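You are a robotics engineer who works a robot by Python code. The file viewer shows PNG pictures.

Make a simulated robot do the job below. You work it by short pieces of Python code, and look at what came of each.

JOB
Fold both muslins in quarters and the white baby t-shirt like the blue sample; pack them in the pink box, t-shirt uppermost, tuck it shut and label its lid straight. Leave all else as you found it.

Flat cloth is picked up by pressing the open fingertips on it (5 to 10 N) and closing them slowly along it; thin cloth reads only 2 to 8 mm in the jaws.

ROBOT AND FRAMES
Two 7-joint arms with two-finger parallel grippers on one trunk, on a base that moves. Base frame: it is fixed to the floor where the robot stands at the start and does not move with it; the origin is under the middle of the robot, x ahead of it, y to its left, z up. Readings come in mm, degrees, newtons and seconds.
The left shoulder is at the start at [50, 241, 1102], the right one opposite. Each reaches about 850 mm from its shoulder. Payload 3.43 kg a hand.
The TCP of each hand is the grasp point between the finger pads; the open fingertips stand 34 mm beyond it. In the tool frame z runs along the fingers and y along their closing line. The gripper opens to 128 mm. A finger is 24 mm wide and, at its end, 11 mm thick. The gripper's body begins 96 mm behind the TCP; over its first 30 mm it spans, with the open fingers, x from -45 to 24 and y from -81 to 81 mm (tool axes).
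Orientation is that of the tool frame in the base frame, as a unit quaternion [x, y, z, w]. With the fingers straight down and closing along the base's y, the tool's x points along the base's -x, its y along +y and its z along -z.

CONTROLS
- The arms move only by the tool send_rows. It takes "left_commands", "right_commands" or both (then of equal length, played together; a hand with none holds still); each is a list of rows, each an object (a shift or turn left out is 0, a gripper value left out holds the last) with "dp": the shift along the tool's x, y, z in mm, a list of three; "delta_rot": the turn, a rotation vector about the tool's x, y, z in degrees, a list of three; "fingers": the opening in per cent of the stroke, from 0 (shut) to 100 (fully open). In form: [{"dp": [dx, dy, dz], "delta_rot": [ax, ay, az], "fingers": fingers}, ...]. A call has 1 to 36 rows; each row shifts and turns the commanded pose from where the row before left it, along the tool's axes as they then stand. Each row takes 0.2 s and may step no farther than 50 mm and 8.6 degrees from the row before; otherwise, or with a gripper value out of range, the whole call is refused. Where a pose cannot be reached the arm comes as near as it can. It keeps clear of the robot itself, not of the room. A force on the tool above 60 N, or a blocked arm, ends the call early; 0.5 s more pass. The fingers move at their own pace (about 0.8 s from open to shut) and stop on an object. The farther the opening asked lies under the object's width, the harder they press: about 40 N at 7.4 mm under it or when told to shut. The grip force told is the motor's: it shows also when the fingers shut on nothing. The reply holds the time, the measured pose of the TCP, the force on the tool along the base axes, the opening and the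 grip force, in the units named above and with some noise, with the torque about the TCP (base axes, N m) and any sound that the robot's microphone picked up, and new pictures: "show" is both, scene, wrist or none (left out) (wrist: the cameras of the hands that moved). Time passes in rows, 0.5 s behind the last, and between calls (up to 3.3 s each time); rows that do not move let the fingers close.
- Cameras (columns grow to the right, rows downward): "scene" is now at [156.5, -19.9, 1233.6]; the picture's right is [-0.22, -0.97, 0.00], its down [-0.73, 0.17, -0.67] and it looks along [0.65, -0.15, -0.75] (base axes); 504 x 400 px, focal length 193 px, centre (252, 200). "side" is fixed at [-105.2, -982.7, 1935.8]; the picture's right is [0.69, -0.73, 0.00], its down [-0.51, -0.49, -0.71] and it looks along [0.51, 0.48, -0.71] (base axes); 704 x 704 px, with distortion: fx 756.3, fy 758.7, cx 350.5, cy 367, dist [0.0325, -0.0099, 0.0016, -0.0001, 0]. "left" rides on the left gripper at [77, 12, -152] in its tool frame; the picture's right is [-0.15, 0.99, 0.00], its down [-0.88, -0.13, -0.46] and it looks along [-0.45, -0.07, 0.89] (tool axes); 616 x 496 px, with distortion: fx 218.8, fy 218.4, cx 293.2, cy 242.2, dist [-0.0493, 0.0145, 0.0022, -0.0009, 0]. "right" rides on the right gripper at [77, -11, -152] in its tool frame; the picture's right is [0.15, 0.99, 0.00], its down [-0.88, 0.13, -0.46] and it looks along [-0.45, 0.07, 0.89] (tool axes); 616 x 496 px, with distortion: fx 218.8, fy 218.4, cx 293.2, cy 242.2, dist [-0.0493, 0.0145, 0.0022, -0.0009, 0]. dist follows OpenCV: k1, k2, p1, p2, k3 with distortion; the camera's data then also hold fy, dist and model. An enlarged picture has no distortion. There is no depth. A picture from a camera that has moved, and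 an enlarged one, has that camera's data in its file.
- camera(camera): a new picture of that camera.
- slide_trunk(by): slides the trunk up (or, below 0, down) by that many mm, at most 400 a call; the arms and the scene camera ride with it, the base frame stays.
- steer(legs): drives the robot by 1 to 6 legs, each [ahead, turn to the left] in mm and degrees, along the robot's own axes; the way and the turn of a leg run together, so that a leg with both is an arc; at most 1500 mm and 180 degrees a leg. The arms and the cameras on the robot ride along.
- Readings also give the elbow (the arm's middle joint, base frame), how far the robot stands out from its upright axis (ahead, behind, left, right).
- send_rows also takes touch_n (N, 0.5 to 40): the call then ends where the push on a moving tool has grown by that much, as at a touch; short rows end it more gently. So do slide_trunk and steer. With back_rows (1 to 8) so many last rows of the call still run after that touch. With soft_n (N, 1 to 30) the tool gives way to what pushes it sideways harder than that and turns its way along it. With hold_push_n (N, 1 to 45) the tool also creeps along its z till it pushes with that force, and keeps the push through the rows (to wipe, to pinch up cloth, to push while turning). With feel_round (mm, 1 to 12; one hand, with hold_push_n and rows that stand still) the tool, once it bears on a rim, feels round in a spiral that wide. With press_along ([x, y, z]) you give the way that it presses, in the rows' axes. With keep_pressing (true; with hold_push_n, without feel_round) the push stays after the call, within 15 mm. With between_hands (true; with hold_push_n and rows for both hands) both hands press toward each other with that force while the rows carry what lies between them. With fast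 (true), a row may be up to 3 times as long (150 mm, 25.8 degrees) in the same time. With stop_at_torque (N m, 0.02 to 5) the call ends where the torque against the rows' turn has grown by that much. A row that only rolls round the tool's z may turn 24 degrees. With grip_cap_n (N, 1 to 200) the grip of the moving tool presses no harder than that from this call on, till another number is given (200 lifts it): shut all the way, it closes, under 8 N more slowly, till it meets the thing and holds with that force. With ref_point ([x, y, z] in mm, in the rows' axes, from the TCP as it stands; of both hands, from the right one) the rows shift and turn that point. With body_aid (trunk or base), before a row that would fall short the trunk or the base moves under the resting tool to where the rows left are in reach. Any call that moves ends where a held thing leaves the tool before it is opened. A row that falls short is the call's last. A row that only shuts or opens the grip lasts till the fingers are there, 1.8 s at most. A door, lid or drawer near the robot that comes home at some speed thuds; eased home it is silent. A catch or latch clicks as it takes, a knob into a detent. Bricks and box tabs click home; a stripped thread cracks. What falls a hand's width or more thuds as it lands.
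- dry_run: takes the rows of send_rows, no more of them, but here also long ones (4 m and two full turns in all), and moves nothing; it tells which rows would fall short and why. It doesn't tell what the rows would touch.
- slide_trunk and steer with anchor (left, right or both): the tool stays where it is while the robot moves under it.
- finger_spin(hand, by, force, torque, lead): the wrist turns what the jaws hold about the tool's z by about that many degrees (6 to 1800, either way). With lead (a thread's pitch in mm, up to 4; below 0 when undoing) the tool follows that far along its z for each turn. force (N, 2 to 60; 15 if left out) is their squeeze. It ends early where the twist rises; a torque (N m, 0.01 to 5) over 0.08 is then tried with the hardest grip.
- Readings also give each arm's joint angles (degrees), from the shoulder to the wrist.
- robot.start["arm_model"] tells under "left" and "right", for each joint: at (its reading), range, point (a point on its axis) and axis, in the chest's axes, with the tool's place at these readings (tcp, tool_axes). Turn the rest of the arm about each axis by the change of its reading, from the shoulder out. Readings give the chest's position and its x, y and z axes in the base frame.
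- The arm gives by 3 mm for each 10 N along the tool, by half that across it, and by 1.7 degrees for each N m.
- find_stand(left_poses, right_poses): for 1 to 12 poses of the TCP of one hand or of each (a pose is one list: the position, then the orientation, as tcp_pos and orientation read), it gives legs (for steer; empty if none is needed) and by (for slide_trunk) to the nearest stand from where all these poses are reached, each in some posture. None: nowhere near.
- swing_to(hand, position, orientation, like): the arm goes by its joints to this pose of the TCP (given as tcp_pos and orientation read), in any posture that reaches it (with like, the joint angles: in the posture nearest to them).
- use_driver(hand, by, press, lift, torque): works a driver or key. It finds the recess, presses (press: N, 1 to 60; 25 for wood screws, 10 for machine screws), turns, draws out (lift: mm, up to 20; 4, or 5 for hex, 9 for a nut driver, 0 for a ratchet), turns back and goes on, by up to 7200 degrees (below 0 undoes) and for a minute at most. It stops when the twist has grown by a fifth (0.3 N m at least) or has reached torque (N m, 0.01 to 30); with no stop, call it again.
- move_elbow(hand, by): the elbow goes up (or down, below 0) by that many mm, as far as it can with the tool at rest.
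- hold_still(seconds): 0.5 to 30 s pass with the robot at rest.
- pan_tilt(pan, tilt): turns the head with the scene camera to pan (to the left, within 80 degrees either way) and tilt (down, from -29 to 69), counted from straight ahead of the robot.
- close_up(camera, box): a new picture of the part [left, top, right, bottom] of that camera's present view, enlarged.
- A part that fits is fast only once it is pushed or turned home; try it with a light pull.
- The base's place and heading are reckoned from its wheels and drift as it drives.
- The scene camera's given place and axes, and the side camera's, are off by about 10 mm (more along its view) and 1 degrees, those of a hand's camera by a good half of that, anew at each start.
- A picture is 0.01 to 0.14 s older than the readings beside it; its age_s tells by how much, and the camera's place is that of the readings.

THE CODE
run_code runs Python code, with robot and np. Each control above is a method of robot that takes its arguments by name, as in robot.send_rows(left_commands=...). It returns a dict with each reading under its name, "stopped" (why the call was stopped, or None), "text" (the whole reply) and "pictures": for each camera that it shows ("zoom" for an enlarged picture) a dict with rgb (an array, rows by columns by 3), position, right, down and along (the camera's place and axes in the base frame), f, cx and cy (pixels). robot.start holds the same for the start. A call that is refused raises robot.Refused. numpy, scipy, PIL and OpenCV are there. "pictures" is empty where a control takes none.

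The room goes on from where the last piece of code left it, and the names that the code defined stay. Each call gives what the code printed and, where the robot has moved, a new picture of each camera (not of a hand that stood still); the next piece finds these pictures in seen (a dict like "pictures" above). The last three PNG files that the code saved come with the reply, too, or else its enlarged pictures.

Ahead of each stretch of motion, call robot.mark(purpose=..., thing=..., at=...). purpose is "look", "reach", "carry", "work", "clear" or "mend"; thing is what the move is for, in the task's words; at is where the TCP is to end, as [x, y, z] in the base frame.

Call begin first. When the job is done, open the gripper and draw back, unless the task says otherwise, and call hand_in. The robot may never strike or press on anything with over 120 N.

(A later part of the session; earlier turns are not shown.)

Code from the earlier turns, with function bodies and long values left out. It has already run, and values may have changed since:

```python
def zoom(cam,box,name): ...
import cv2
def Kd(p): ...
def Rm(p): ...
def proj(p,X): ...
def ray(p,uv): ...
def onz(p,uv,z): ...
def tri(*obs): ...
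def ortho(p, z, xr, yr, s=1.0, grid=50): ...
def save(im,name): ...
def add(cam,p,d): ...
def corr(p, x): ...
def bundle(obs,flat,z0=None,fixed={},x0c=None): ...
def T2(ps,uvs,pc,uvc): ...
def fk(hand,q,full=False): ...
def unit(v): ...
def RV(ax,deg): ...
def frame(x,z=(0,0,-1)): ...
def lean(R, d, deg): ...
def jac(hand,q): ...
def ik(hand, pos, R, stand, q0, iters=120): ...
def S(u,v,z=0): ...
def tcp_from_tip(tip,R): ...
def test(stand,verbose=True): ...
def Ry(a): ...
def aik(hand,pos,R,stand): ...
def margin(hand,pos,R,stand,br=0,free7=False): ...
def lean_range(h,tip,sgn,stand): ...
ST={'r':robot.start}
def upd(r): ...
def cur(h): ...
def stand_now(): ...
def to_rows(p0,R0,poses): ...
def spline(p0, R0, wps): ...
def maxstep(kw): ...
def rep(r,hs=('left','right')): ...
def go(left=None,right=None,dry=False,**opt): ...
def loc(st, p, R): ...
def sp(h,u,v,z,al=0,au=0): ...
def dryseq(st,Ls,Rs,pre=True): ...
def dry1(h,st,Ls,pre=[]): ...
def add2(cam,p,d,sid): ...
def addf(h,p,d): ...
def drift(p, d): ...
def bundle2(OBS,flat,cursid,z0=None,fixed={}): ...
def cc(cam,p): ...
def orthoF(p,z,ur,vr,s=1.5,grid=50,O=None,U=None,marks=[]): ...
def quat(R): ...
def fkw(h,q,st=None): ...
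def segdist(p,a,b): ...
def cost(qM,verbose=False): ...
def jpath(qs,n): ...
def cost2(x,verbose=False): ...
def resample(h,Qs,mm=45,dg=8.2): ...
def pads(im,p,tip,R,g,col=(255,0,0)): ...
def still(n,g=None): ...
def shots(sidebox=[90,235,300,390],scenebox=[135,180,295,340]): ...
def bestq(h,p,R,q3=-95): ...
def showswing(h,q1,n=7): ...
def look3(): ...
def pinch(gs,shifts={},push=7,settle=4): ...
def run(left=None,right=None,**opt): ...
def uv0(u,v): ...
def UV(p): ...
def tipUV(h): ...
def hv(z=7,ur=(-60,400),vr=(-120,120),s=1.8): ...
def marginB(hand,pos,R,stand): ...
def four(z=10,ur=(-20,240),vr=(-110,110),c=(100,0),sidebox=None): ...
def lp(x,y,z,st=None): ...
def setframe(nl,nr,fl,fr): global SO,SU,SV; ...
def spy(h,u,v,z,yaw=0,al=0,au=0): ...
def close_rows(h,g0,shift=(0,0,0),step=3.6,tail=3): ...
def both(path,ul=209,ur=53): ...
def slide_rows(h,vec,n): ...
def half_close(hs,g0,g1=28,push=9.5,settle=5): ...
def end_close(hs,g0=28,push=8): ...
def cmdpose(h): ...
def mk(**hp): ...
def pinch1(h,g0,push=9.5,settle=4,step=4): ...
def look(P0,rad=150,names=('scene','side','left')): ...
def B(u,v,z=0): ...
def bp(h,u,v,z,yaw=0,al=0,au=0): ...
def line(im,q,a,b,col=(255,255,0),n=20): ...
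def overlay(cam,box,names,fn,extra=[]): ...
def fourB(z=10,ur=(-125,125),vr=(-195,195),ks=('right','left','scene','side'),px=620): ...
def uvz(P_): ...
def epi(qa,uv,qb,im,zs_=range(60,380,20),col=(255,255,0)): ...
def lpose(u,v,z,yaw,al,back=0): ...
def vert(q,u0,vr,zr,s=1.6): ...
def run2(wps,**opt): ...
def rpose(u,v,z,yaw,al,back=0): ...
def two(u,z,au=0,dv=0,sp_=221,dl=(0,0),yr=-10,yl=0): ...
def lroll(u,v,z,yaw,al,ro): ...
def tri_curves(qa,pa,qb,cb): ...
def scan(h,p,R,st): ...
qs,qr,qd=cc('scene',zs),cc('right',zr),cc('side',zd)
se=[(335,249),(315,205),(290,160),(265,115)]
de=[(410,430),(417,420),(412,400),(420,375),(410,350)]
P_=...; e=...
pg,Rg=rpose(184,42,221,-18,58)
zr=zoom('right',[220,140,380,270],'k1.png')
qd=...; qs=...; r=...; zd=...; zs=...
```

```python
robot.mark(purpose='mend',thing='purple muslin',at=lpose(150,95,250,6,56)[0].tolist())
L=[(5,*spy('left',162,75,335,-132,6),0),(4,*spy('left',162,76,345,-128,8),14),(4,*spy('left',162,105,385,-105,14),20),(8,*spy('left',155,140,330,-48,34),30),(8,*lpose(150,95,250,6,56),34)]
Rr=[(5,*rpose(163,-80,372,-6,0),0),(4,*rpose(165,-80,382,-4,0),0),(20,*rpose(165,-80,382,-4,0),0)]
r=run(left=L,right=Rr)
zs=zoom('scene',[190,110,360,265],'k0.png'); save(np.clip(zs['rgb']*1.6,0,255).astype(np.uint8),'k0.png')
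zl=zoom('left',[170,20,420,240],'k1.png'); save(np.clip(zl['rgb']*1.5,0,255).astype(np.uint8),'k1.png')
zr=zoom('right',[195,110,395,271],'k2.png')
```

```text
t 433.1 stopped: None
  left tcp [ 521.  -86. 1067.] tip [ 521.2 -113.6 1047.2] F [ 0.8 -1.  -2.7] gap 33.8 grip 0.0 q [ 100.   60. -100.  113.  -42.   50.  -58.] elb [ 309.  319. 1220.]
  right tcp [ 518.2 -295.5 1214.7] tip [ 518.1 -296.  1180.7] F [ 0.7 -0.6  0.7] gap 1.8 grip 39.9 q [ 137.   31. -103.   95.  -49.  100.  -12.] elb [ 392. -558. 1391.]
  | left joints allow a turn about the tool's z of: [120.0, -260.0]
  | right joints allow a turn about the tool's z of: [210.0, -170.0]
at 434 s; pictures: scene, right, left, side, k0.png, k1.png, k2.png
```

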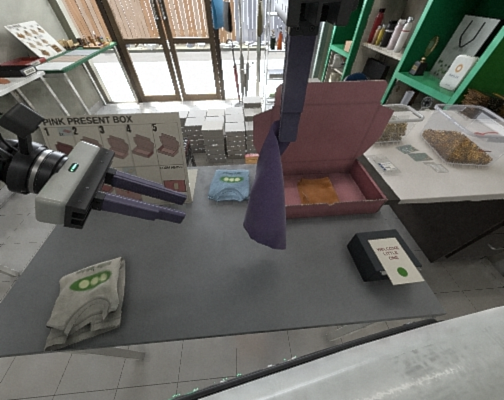

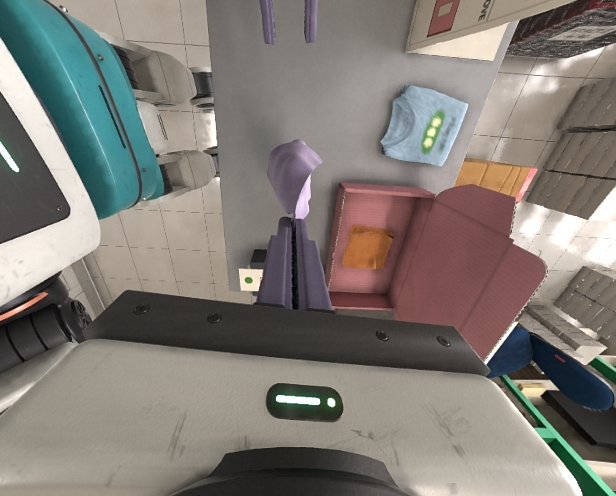

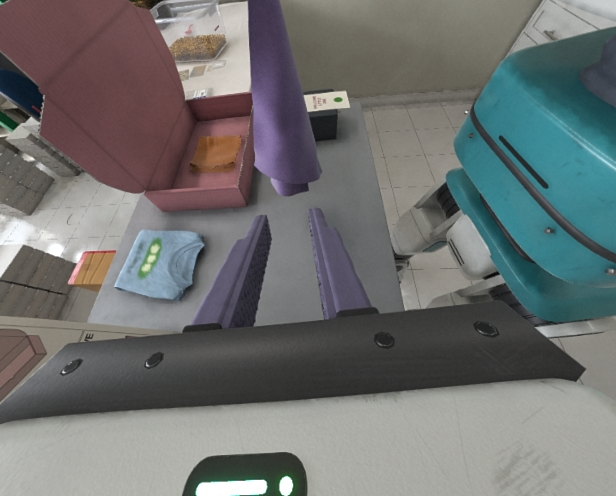

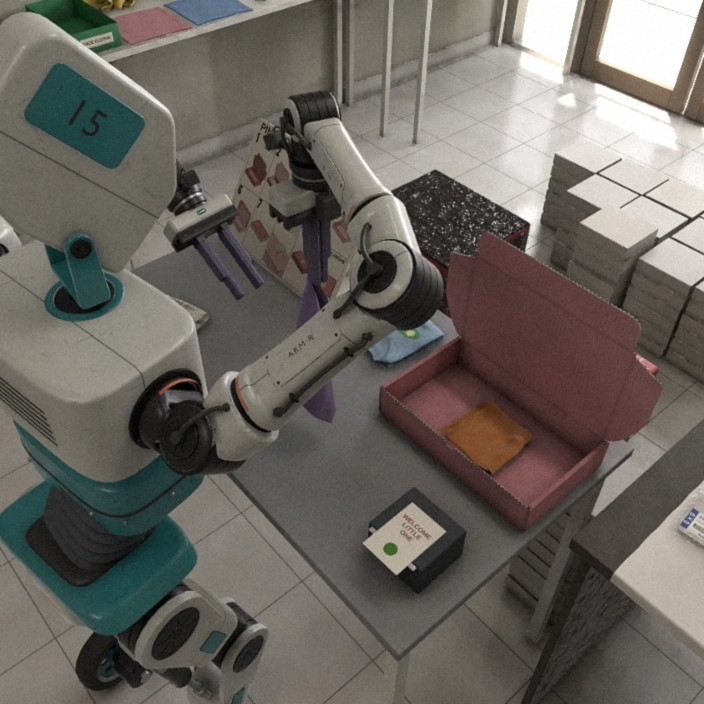

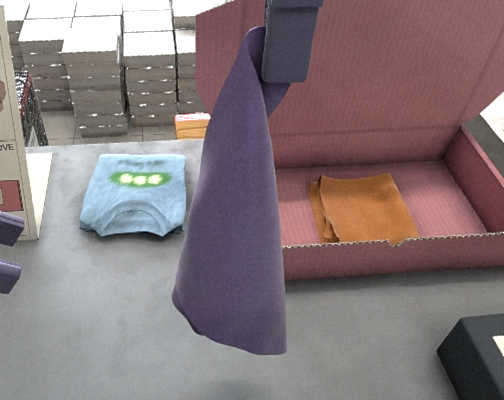

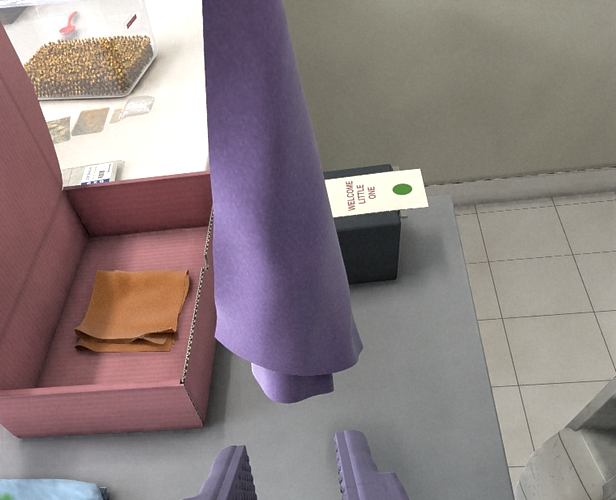

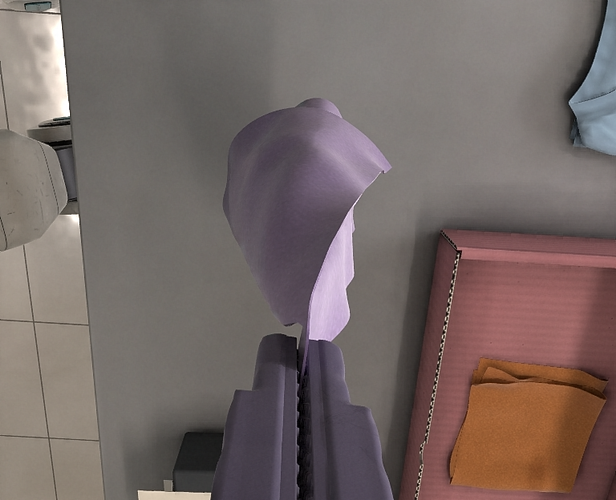

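```python
qs,qr,ql=cc('scene',zs),cc('right',zr),cc('left',zl)
P_,e=tri((qr,(391,170)),(ql,(216,338))); print('B',uvz(P_),np.round(e,1))
le=[(216,338),(215,280),(211,200),(206,100),(203,0)]
for pa in [(370,187),(350,210),(330,255)]:
    P_,e=tri_curves(qr,pa,ql,le); print('edge',pa,uvz(P_),np.round(e,1))
hem=[(216,338),(240,356),(275,371),(320,375),(345,370),(361,350)]
for pa in [(370,142),(345,118),(310,107),(270,113),(240,135)]:
    P_,e=tri_curves(qr,pa,ql,hem); print('hem',pa,uvz(P_),np.round(e,1))
print(tipUV('right'))
```

```text
B [215.6 -39.7 187.2] [1.2 1.2]
edge (370, 187) [193.4 -36.9 280. ] [0. 0.]
edge (350, 210) [181.5 -38.3 330.1] [0. 0.]
edge (330, 255) [178.1 -51.9 340. ] [2.8 2.8]
hem (370, 142) [201.3 -26.9 183.8] [0.1 0.1]
hem (345, 118) [186.1 -16.  185.4] [0.1 0.1]
hem (310, 107) [167.  -12.3 180.7] [0.2 0.2]
hem (270, 113) [145.4 -17.4 172.1] [0. 0.]
hem (240, 135) [128.8 -30.5 166.7] [0. 0.]
[165.9 -81.1 381.2]
at 434 s; pictures: none, as the robot has not moved
```

```python
robot.mark(purpose='mend',thing='purple muslin',at=lpose(158,-85,190,9,58,95)[0].tolist())
Rr=[]
for k in range(1,28):
    s_=0.5-0.5*np.cos(np.pi*k/27); Rr.append((1,*rpose(165+55*s_,-80+12*s_,382,-4+139*s_,0),0))
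r=run(left=[(19,*cur('left'),34),(8,*lpose(158,-85,190,9,58,95),34)],right=Rr)
zs=zoom('scene',[190,110,340,250],'k0.png'); save(np.clip(zs['rgb']*1.7,0,255).astype(np.uint8),'k0.png')
zl=zoom('left',[190,60,400,240],'k1.png'); save(np.clip(zl['rgb']*1.5,0,255).astype(np.uint8),'k1.png')
zr=zoom('right',[195,110,395,271],'k2.png')
```

```text
t 439.9 stopped: None
  left tcp [ 503.2 -189.4 1058.2] tip [ 504.6 -218.2 1040.1] F [ 0.9  0.4 -3.1] gap 33.8 grip 0.0 q [ 102.   46. -106.  120.  -50.   28.  -43.] elb [ 364.  277. 1235.]
  right tcp [ 573.1 -288.4 1215.7] tip [ 573.3 -288.3 1181.7] F [0.  0.5 1.9] gap 1.8 grip 40.2 q [ 123.   27.  -89.   83.  -62.  108. -154.] elb [ 438. -537. 1347.]
  | left joints allow a turn about the tool's z of: [140.0, -290.0]
  | right joints allow a turn about the tool's z of: [350.0, -20.0]
at 440 s; pictures: scene, right, left, side, k0.png, k1.png, k2.png
```

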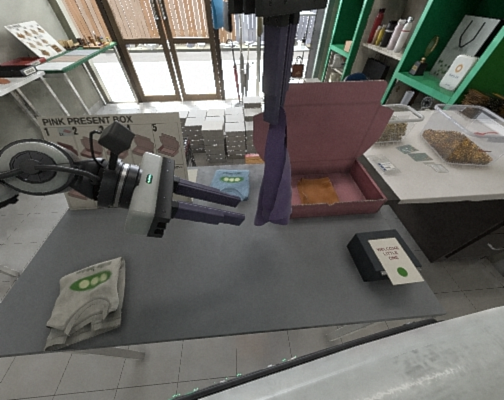

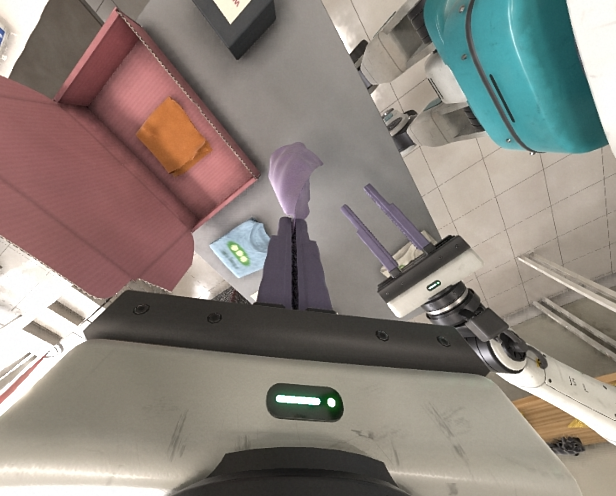

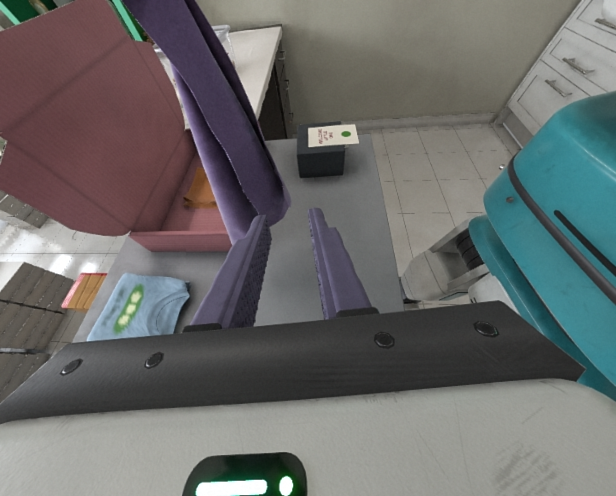

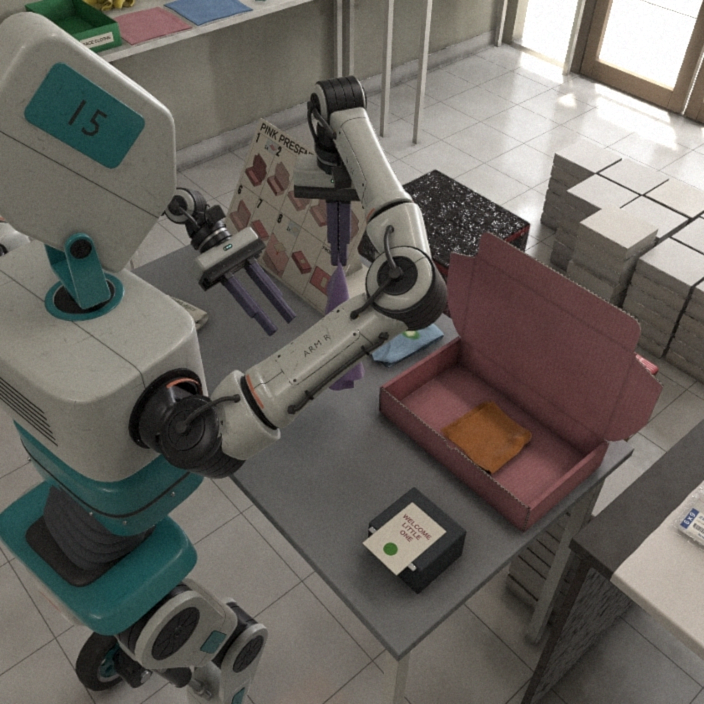

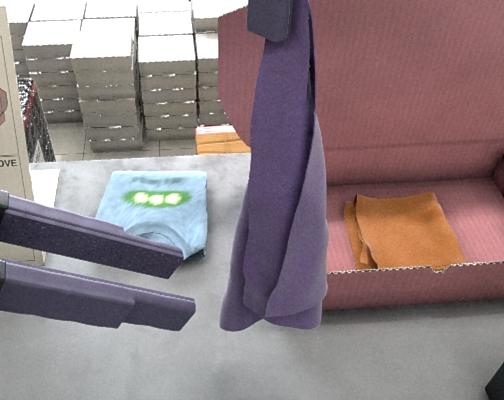

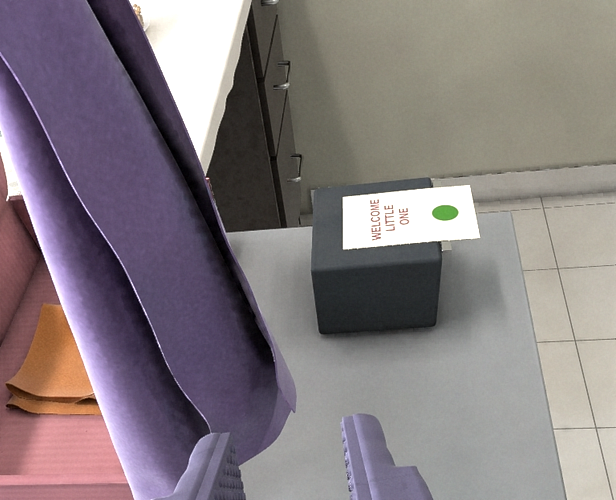

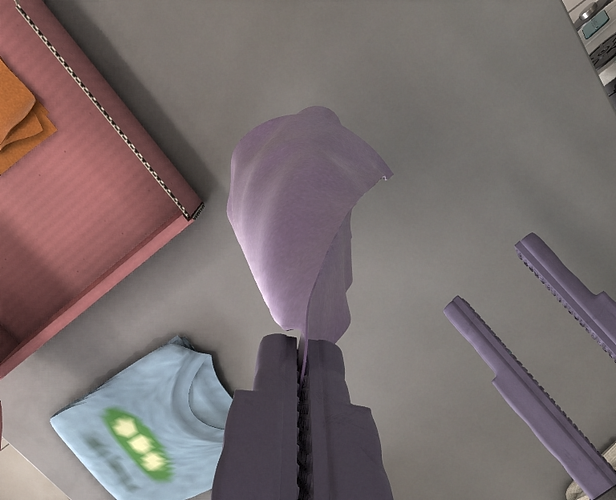

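```python
qs,qr,ql=cc('scene',zs),cc('right',zr),cc('left',zl)
P_,e=tri((qr,(393,176)),(ql,(296,412)),(qs,(265,318))); print('B',uvz(P_),np.round(e,1))
se=[(265,318),(277,280),(291,230),(305,170),(315,110)]
for pa in [(281,380),(265,340),(240,280),(215,215)]:
    P_,e=tri_curves(ql,pa,qs,se); print('edge',pa,uvz(P_),np.round(e,1))
sd=[(245,298),(243,262),(246,215),(250,160),(253,110)]
for pa in [(208,430),(175,380),(140,310),(105,235)]:
    P_,e=tri_curves(ql,pa,qs,sd); print('Dedge',pa,uvz(P_),np.round(e,1))
zl2=zoom('left',[245,165,315,235],'k1.png'); save(np.clip(zl2['rgb']*1.9,0,255).astype(np.uint8),'k1.png')
zs2=zoom('scene',[248,180,302,232],'k0.png'); save(np.clip(zs2['rgb']*2.2,0,255).astype(np.uint8),'k0.png')
print(tipUV('left'))
```

```text
B [155.4 -66.7 188.4] [1.9 1.5 2.2]
edge (281, 380) [161.  -72.2 205.6] [0.1 0.1]
edge (265, 340) [165.  -75.9 225.5] [0.1 0.1]
edge (240, 280) [170.3 -80.3 251.6] [0.1 0.1]
edge (215, 215) [174.3 -83.5 276.1] [0. 0.]
Dedge (208, 430) [194.2 -54.6 193.7] [0.1 0.1]
Dedge (175, 380) [199.  -54.3 226.4] [0. 0.]
Dedge (140, 310) [200.7 -54.7 261.5] [0.1 0.1]
Dedge (105, 235) [201.1 -55.  289.9] [0.1 0.1]
[144.5  -5.1 240.6]
at 440 s; pictures: k1.png, k0.png
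```

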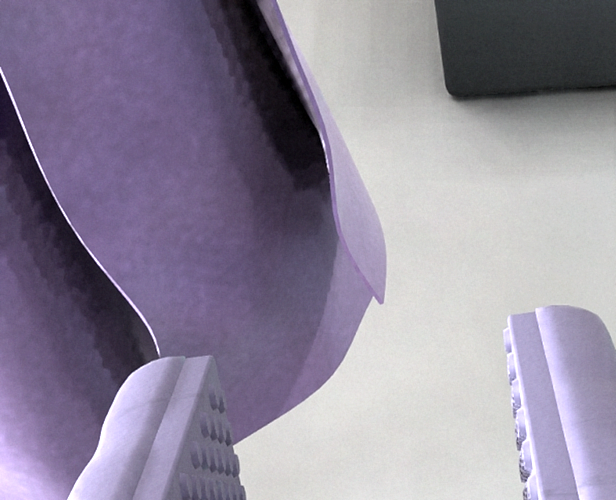

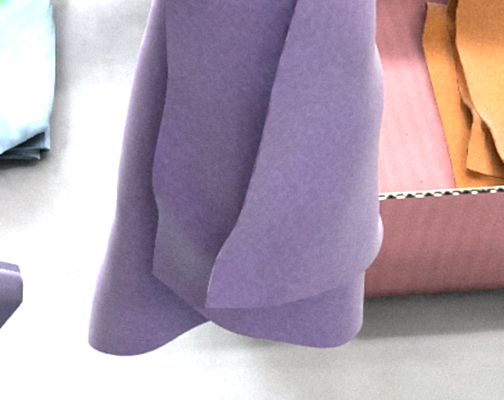

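```python
pg,Rg=lpose(159,-91,189,3,58)
robot.mark(purpose='mend',thing='purple muslin',at=pg.tolist())
r=run(left=[(4,*lpose(159,-91,189,4,58,55),26),(6,pg,Rg,26)])
zs=zoom('scene',[220,170,300,235],'k0.png'); save(np.clip(zs['rgb']*1.9,0,255).astype(np.uint8),'k0.png')
zl=zoom('left',[220,140,370,260],'k1.png'); save(np.clip(zl['rgb']*1.6,0,255).astype(np.uint8),'k1.png')
zr=zoom('right',[255,120,375,217],'k2.png')
```

```text
t 442.8 stopped: None
  left tcp [ 511.8 -276.5 1006.6] tip [ 510.4 -305.3  988.5] F [ 1.2  0.2 -2. ] gap 25.8 grip 0.1 q [  94.   28. -105.  108.  -52.   24.  -46.] elb [ 428.  199. 1205.]
  | left joints allow a turn about the tool's z of: [140.0, -310.0]
at 443 s; pictures: scene, left, side, k0.png, k1.png, k2.png
```

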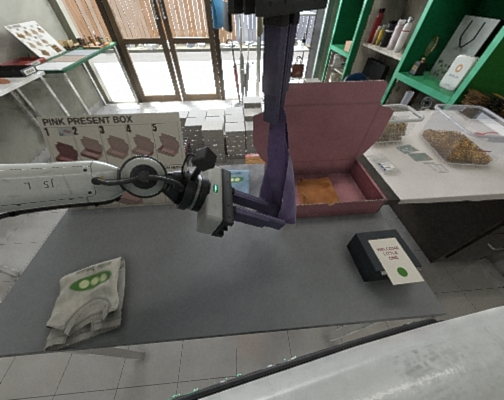

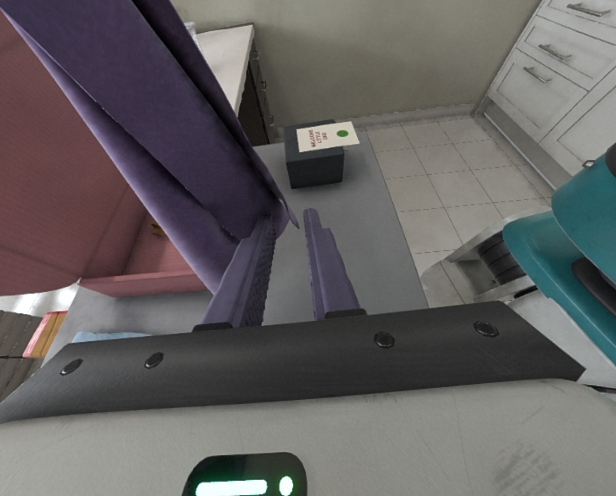

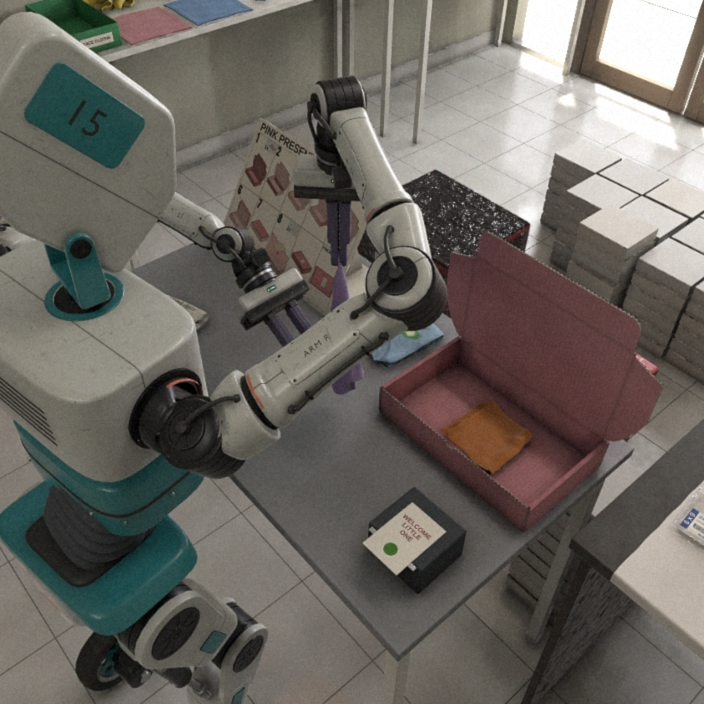

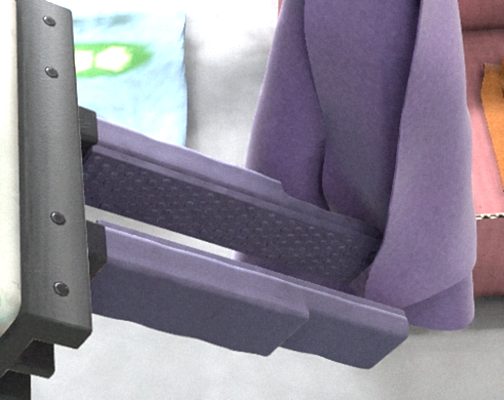

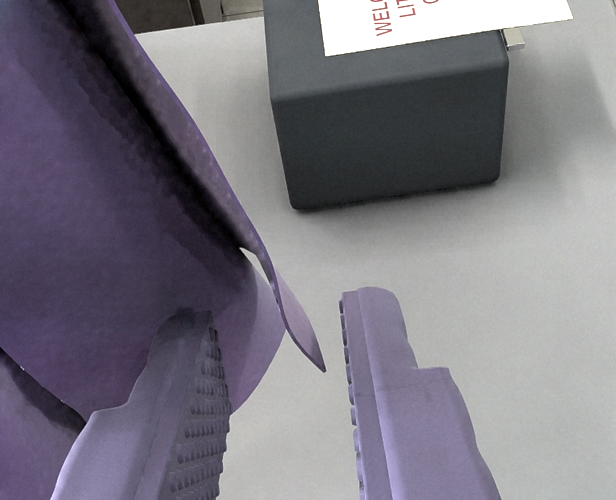

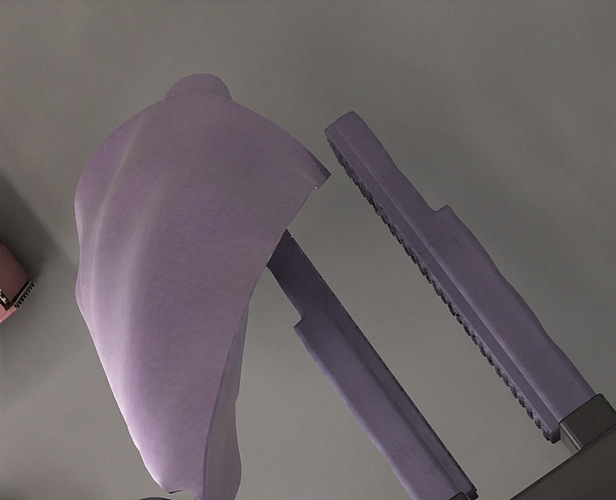

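```python
robot.mark(purpose='mend',thing='purple muslin',at=lpose(154,-94,188,3,58)[0].tolist())
r=run(left=[(3,*lpose(154,-94,188,3,58),18),(3,*lpose(154,-94,188,3,58),0),(2,*lpose(154,-94,188,3,58),0)])
zs=zoom('scene',[220,170,300,235],'k0.png'); save(np.clip(zs['rgb']*1.9,0,255).astype(np.uint8),'k0.png')
zl=zoom('left',[220,140,370,260],'k1.png'); save(np.clip(zl['rgb']*1.6,0,255).astype(np.uint8),'k1.png')
```

```text
t 445.2 stopped: None
  left tcp [ 506.8 -278.9 1005.4] tip [ 505.2 -307.7  987.5] F [ 2.2 -0.2 -2.7] gap 1.6 grip 39.5 q [  94.   28. -106.  108.  -53.   23.  -45.] elb [ 428.  199. 1205.]
  | left joints allow a turn about the tool's z of: [140.0, -310.0]
at 446 s; pictures: scene, left, side, k0.png, k1.png
```

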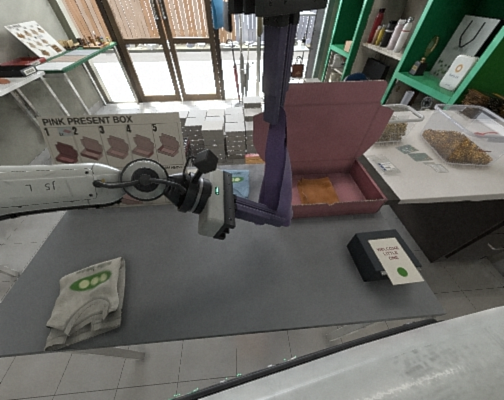

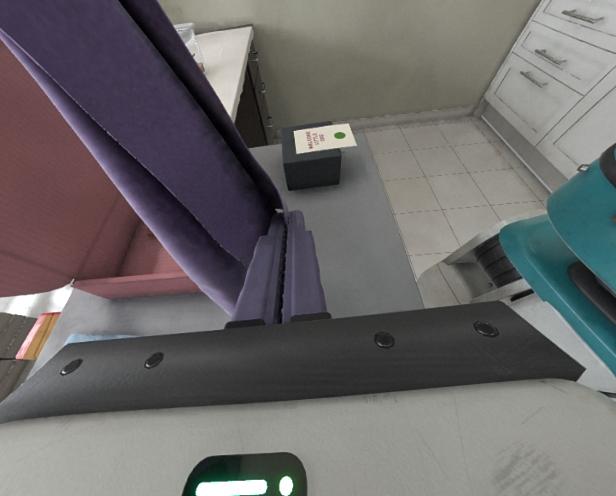

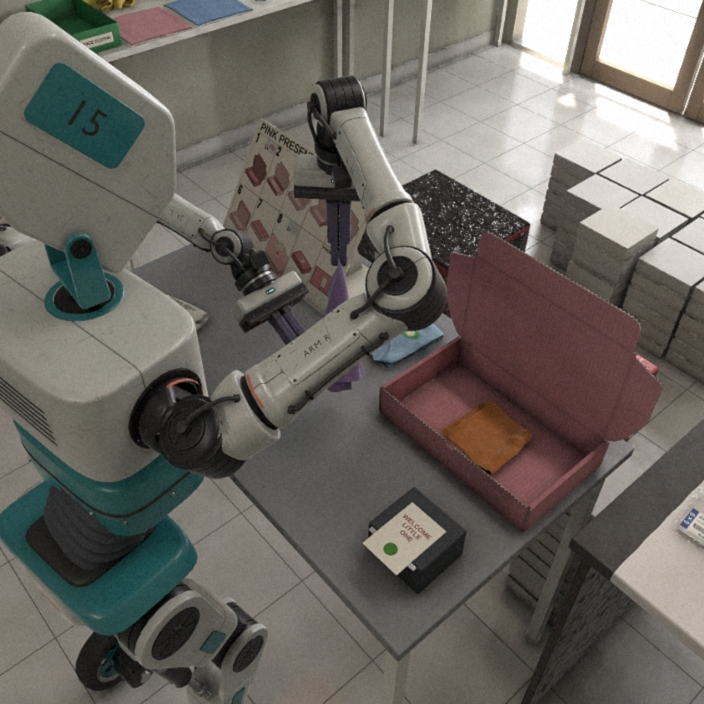

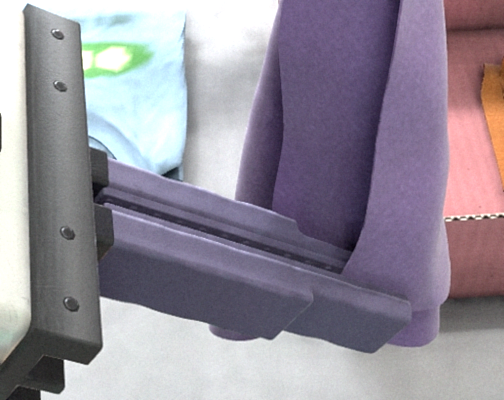

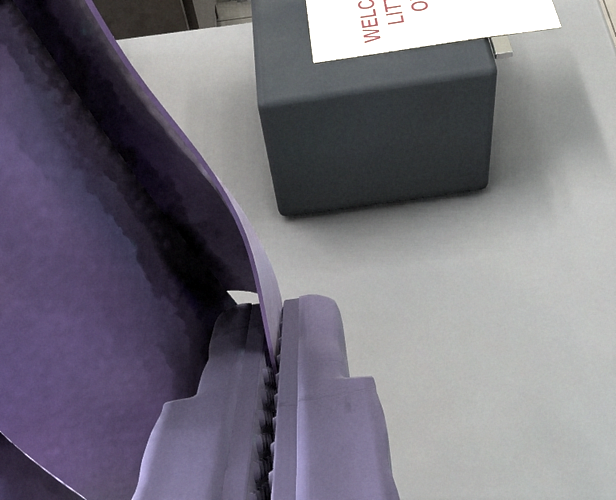

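```python
stB=(61,-191.5,-6.3,stand_now()[3])
lf=loc(stB,*spy('left',120,108,300,0,2)); rf=loc(stB,*spy('right',120,-103,300,-16,-2))
print(uvz(lf[0]),uvz(rf[0]))
robot.mark(purpose='work',thing='purple muslin',at=rf[0].tolist())
L=[(6,*lpose(158,-35,205,4,50),0),(6,*lpose(158,45,232,6,34),0),(6,*lpose(152,135,268,8,16),0),(5,*lf,0)]
Rr=[(6,*rpose(210,-60,378,96,0),0),(6,*rpose(200,-50,362,56,0),0),(6,*rpose(192,-38,330,18,1),0),(5,*rf,0)]
for a,b in zip(L,Rr): print(np.linalg.norm((a[1]+34*a[2][:,2])-(b[1]+34*b[2][:,2])))
r=run(left=L,right=Rr)
if r is not None:
    r=upd(robot.steer(legs=[[-60,-10.4]])); rep(r); print(stand_now(),tipUV('left'),tipUV('right'))
    zs=zoom('scene',[115,150,285,285],'k0.png'); qs=cc('scene',zs); save(np.clip(zs['rgb']*1.7,0,255).astype(np.uint8),'k0.png')
    zl=zoom('left',[160,0,440,225],'k1.png')
    zr=zoom('right',[160,0,460,240],'k2.png')
```

```text
[148.6 186.5 334. ] [187.1 -23.4 334. ]
182.36776030866858
166.40012019226427
188.0771118451152
210.99999999999997
t 450.8 stopped: None
  left tcp [ 528.7  -28.2 1133.3] tip [ 528.6  -29.5 1099.3] F [ 0.4 -1.1 -0.5] gap 1.6 grip 40.8 q [ 136.   32. -117.  101.  -51.   84.  -32.] elb [ 339.  214. 1382.]
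  right tcp [ 545.3 -240.5 1133.5] tip [ 545.2 -239.5 1099.5] F [ 0.1 -0.4  1.4] gap 1.8 grip 39.5 q [ 137.   21. -117.   96.  -47.   80.  -14.] elb [ 406. -511. 1401.]
  | left joints allow a turn about the tool's z of: [150.0, -220.0]
  | right joints allow a turn about the tool's z of: [210.0, -170.0]
t 452.5 stopped: None
  left tcp [ 493.4 -102.9 1133.3] tip [ 493.1 -104.1 1099.3] F [ 0.3 -0.1 -0.1] gap 1.6 grip 40.0 q [ 136.   32. -116.  101.  -51.   84.  -32.] elb [ 351.  169. 1382.]
  right tcp [ 471.  -314.9 1133.5] tip [ 470.9 -313.7 1099.5] F [-0.4 -0.4  0.8] gap 1.8 grip 40.1 q [ 137.   21. -117.   96.  -46.   80.  -14.] elb [ 285. -557. 1400.]
(61.8, -191.1, -6.3, 1191.8) [121.1 107.1 299.8] [ 120.9 -103.7  300. ]
at 453 s; pictures: scene, right, left, side, k0.png, k1.png, k2.png
```

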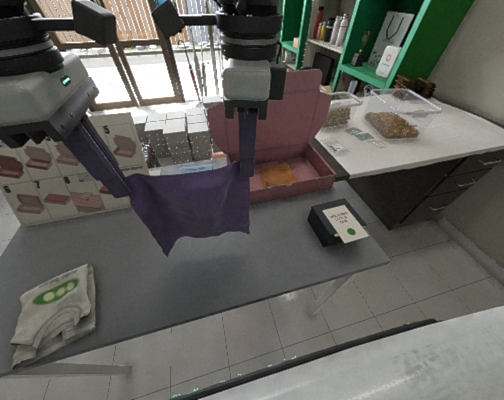

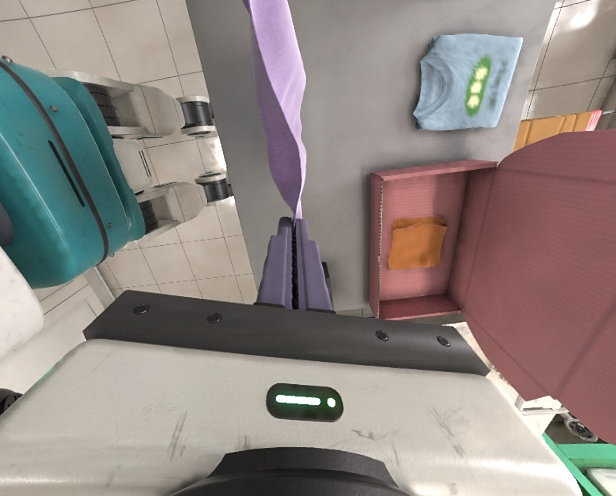

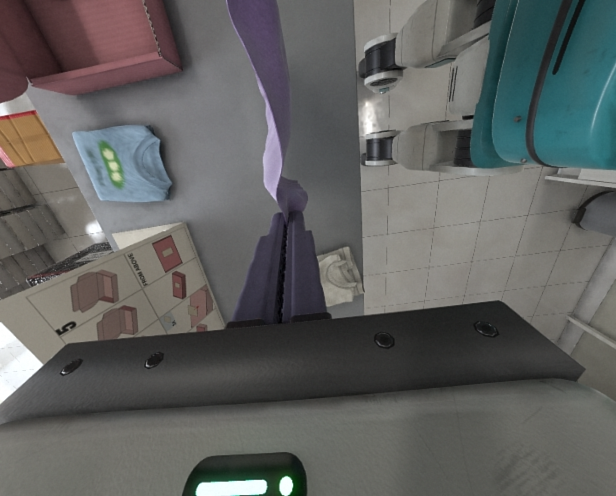

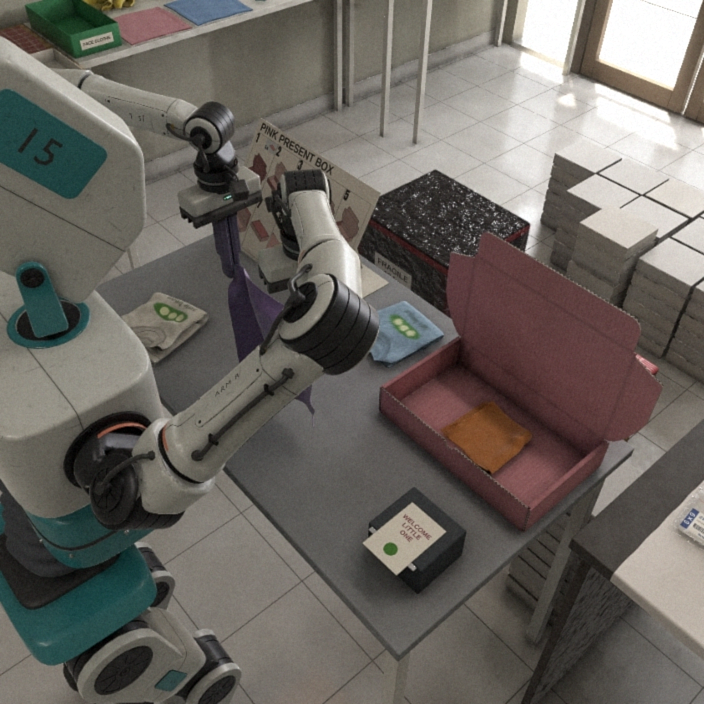

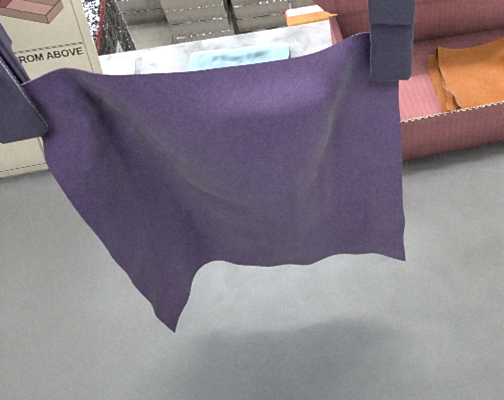

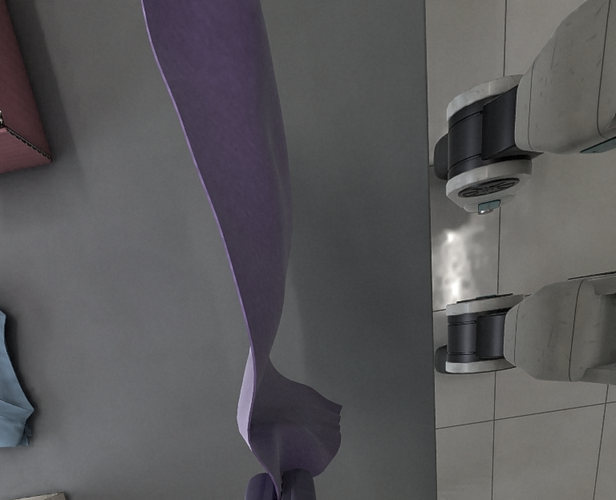

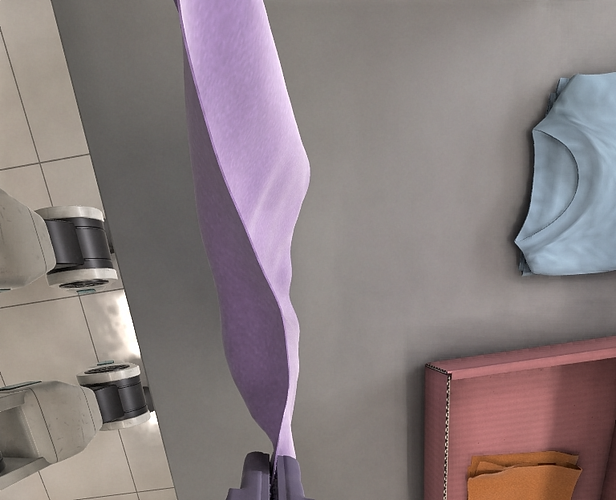

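```python
P=look(S(110,0,170),260,('scene','side','right'))
for h in ('left','right'):
    print(h,cur(h)[0],tipUV(h) if 'tipUV' in globals() else None, ST['r'][h+'_finger_gap'], np.round(ST['r'][h+'_joint angles']))
```

```text
left [ 493.4 -102.9 1133.3] [121.1 107.1 299.8] 1.6 [ 136.   32. -116.  101.  -51.   84.  -32.]
right [ 471.  -314.9 1133.5] [ 120.9 -103.7  300. ] 1.8 [ 137.   21. -117.   96.  -46.   80.  -14.]
at 457 s; pictures: k0.png, k1.png, k2.png
```

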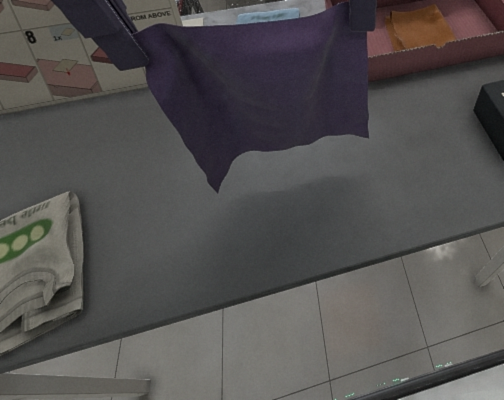

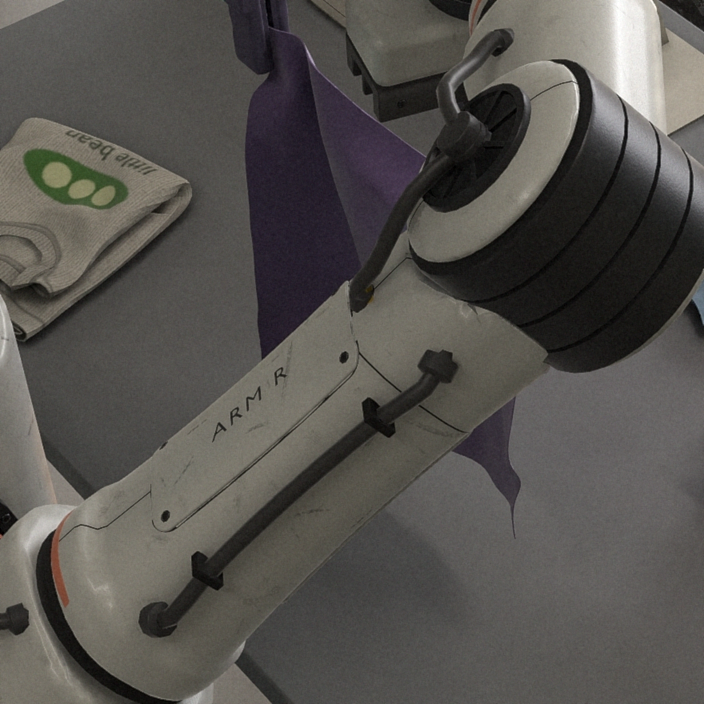

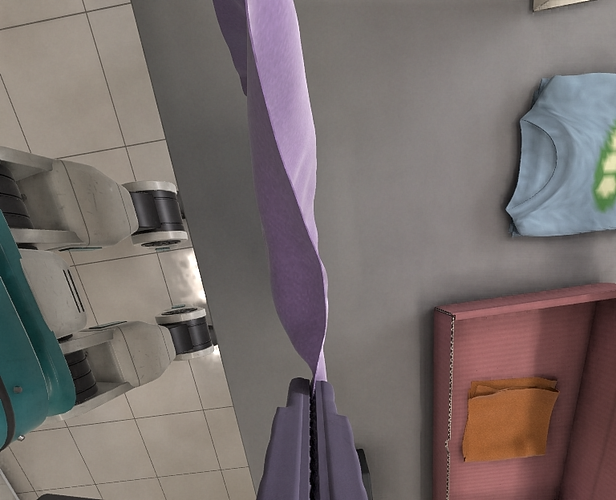

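```python
pl=robot.camera(camera='left')['pictures']['left']; save(pl['rgb'],'k0.png')
z=zoom('left',[190,150,420,460],'k1.png')
ps=robot.camera(camera='scene')['pictures']['scene']; save(cv2.resize(ps['rgb'],None,fx=2,fy=2),'k2.png')
```

```text
at 457 s; pictures: k0.png, k1.png, k2.png
```

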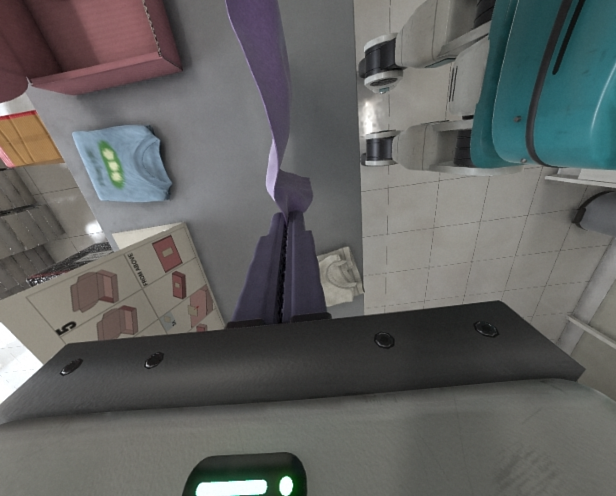

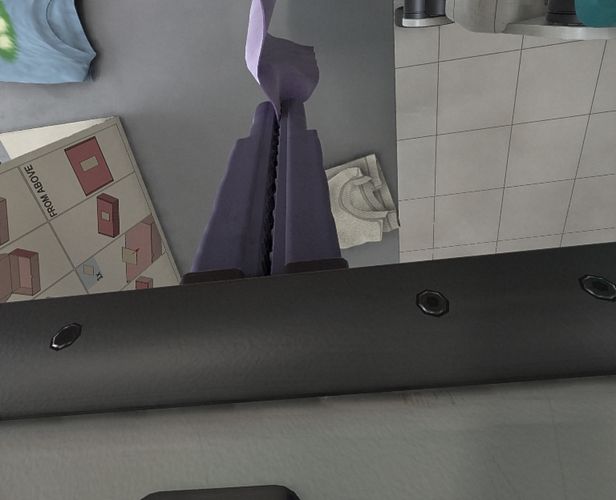

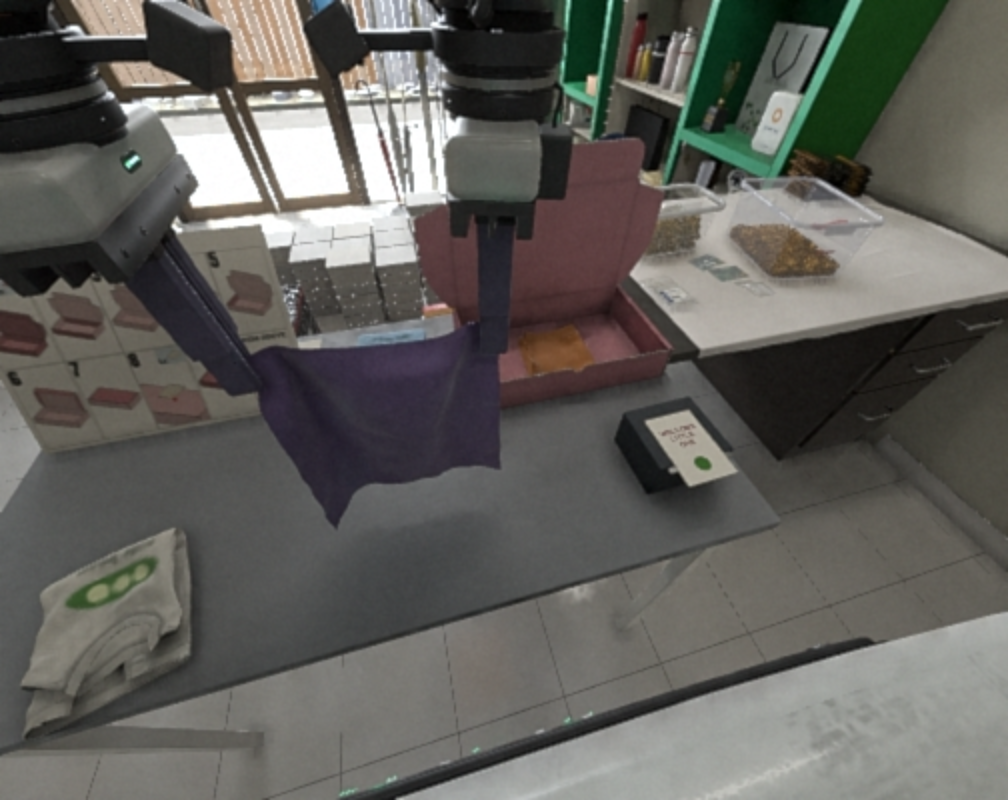

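```python
robot.mark(purpose='work',thing='purple muslin',at=two(-50,288,10)[1][0].tolist())
r=run2([(8,two(-50,288,10,sp_=219,yr=-16,yl=-16),0)])
P=look(S(-50,0,150),240,('scene','right','left'))
```

```text
t 458.9 stopped: None
  left tcp [ 329.   -82.  1120.4] tip [ 323.   -82.6 1086.9] F [ 0.   0.5 -1.6] gap 1.6 grip 40.3 q [ 142.   42. -110.  128.  -40.   83.  -30.] elb [ 317.  217. 1378.]
  right tcp [ 306.  -302.5 1121. ] tip [ 300.2 -300.8 1087.5] F [-0.5 -1.   1.3] gap 1.8 grip 40.0 q [ 144.   29. -111.  122.  -35.   76.    2.] elb [ 243. -590. 1414.]
  | left joints allow a turn about the tool's z of: [170.0, -230.0]
  | right joints allow a turn about the tool's z of: [200.0, -200.0]
at 460 s; pictures: scene, right, left, side, k0.png, k1.png, k2.png
```

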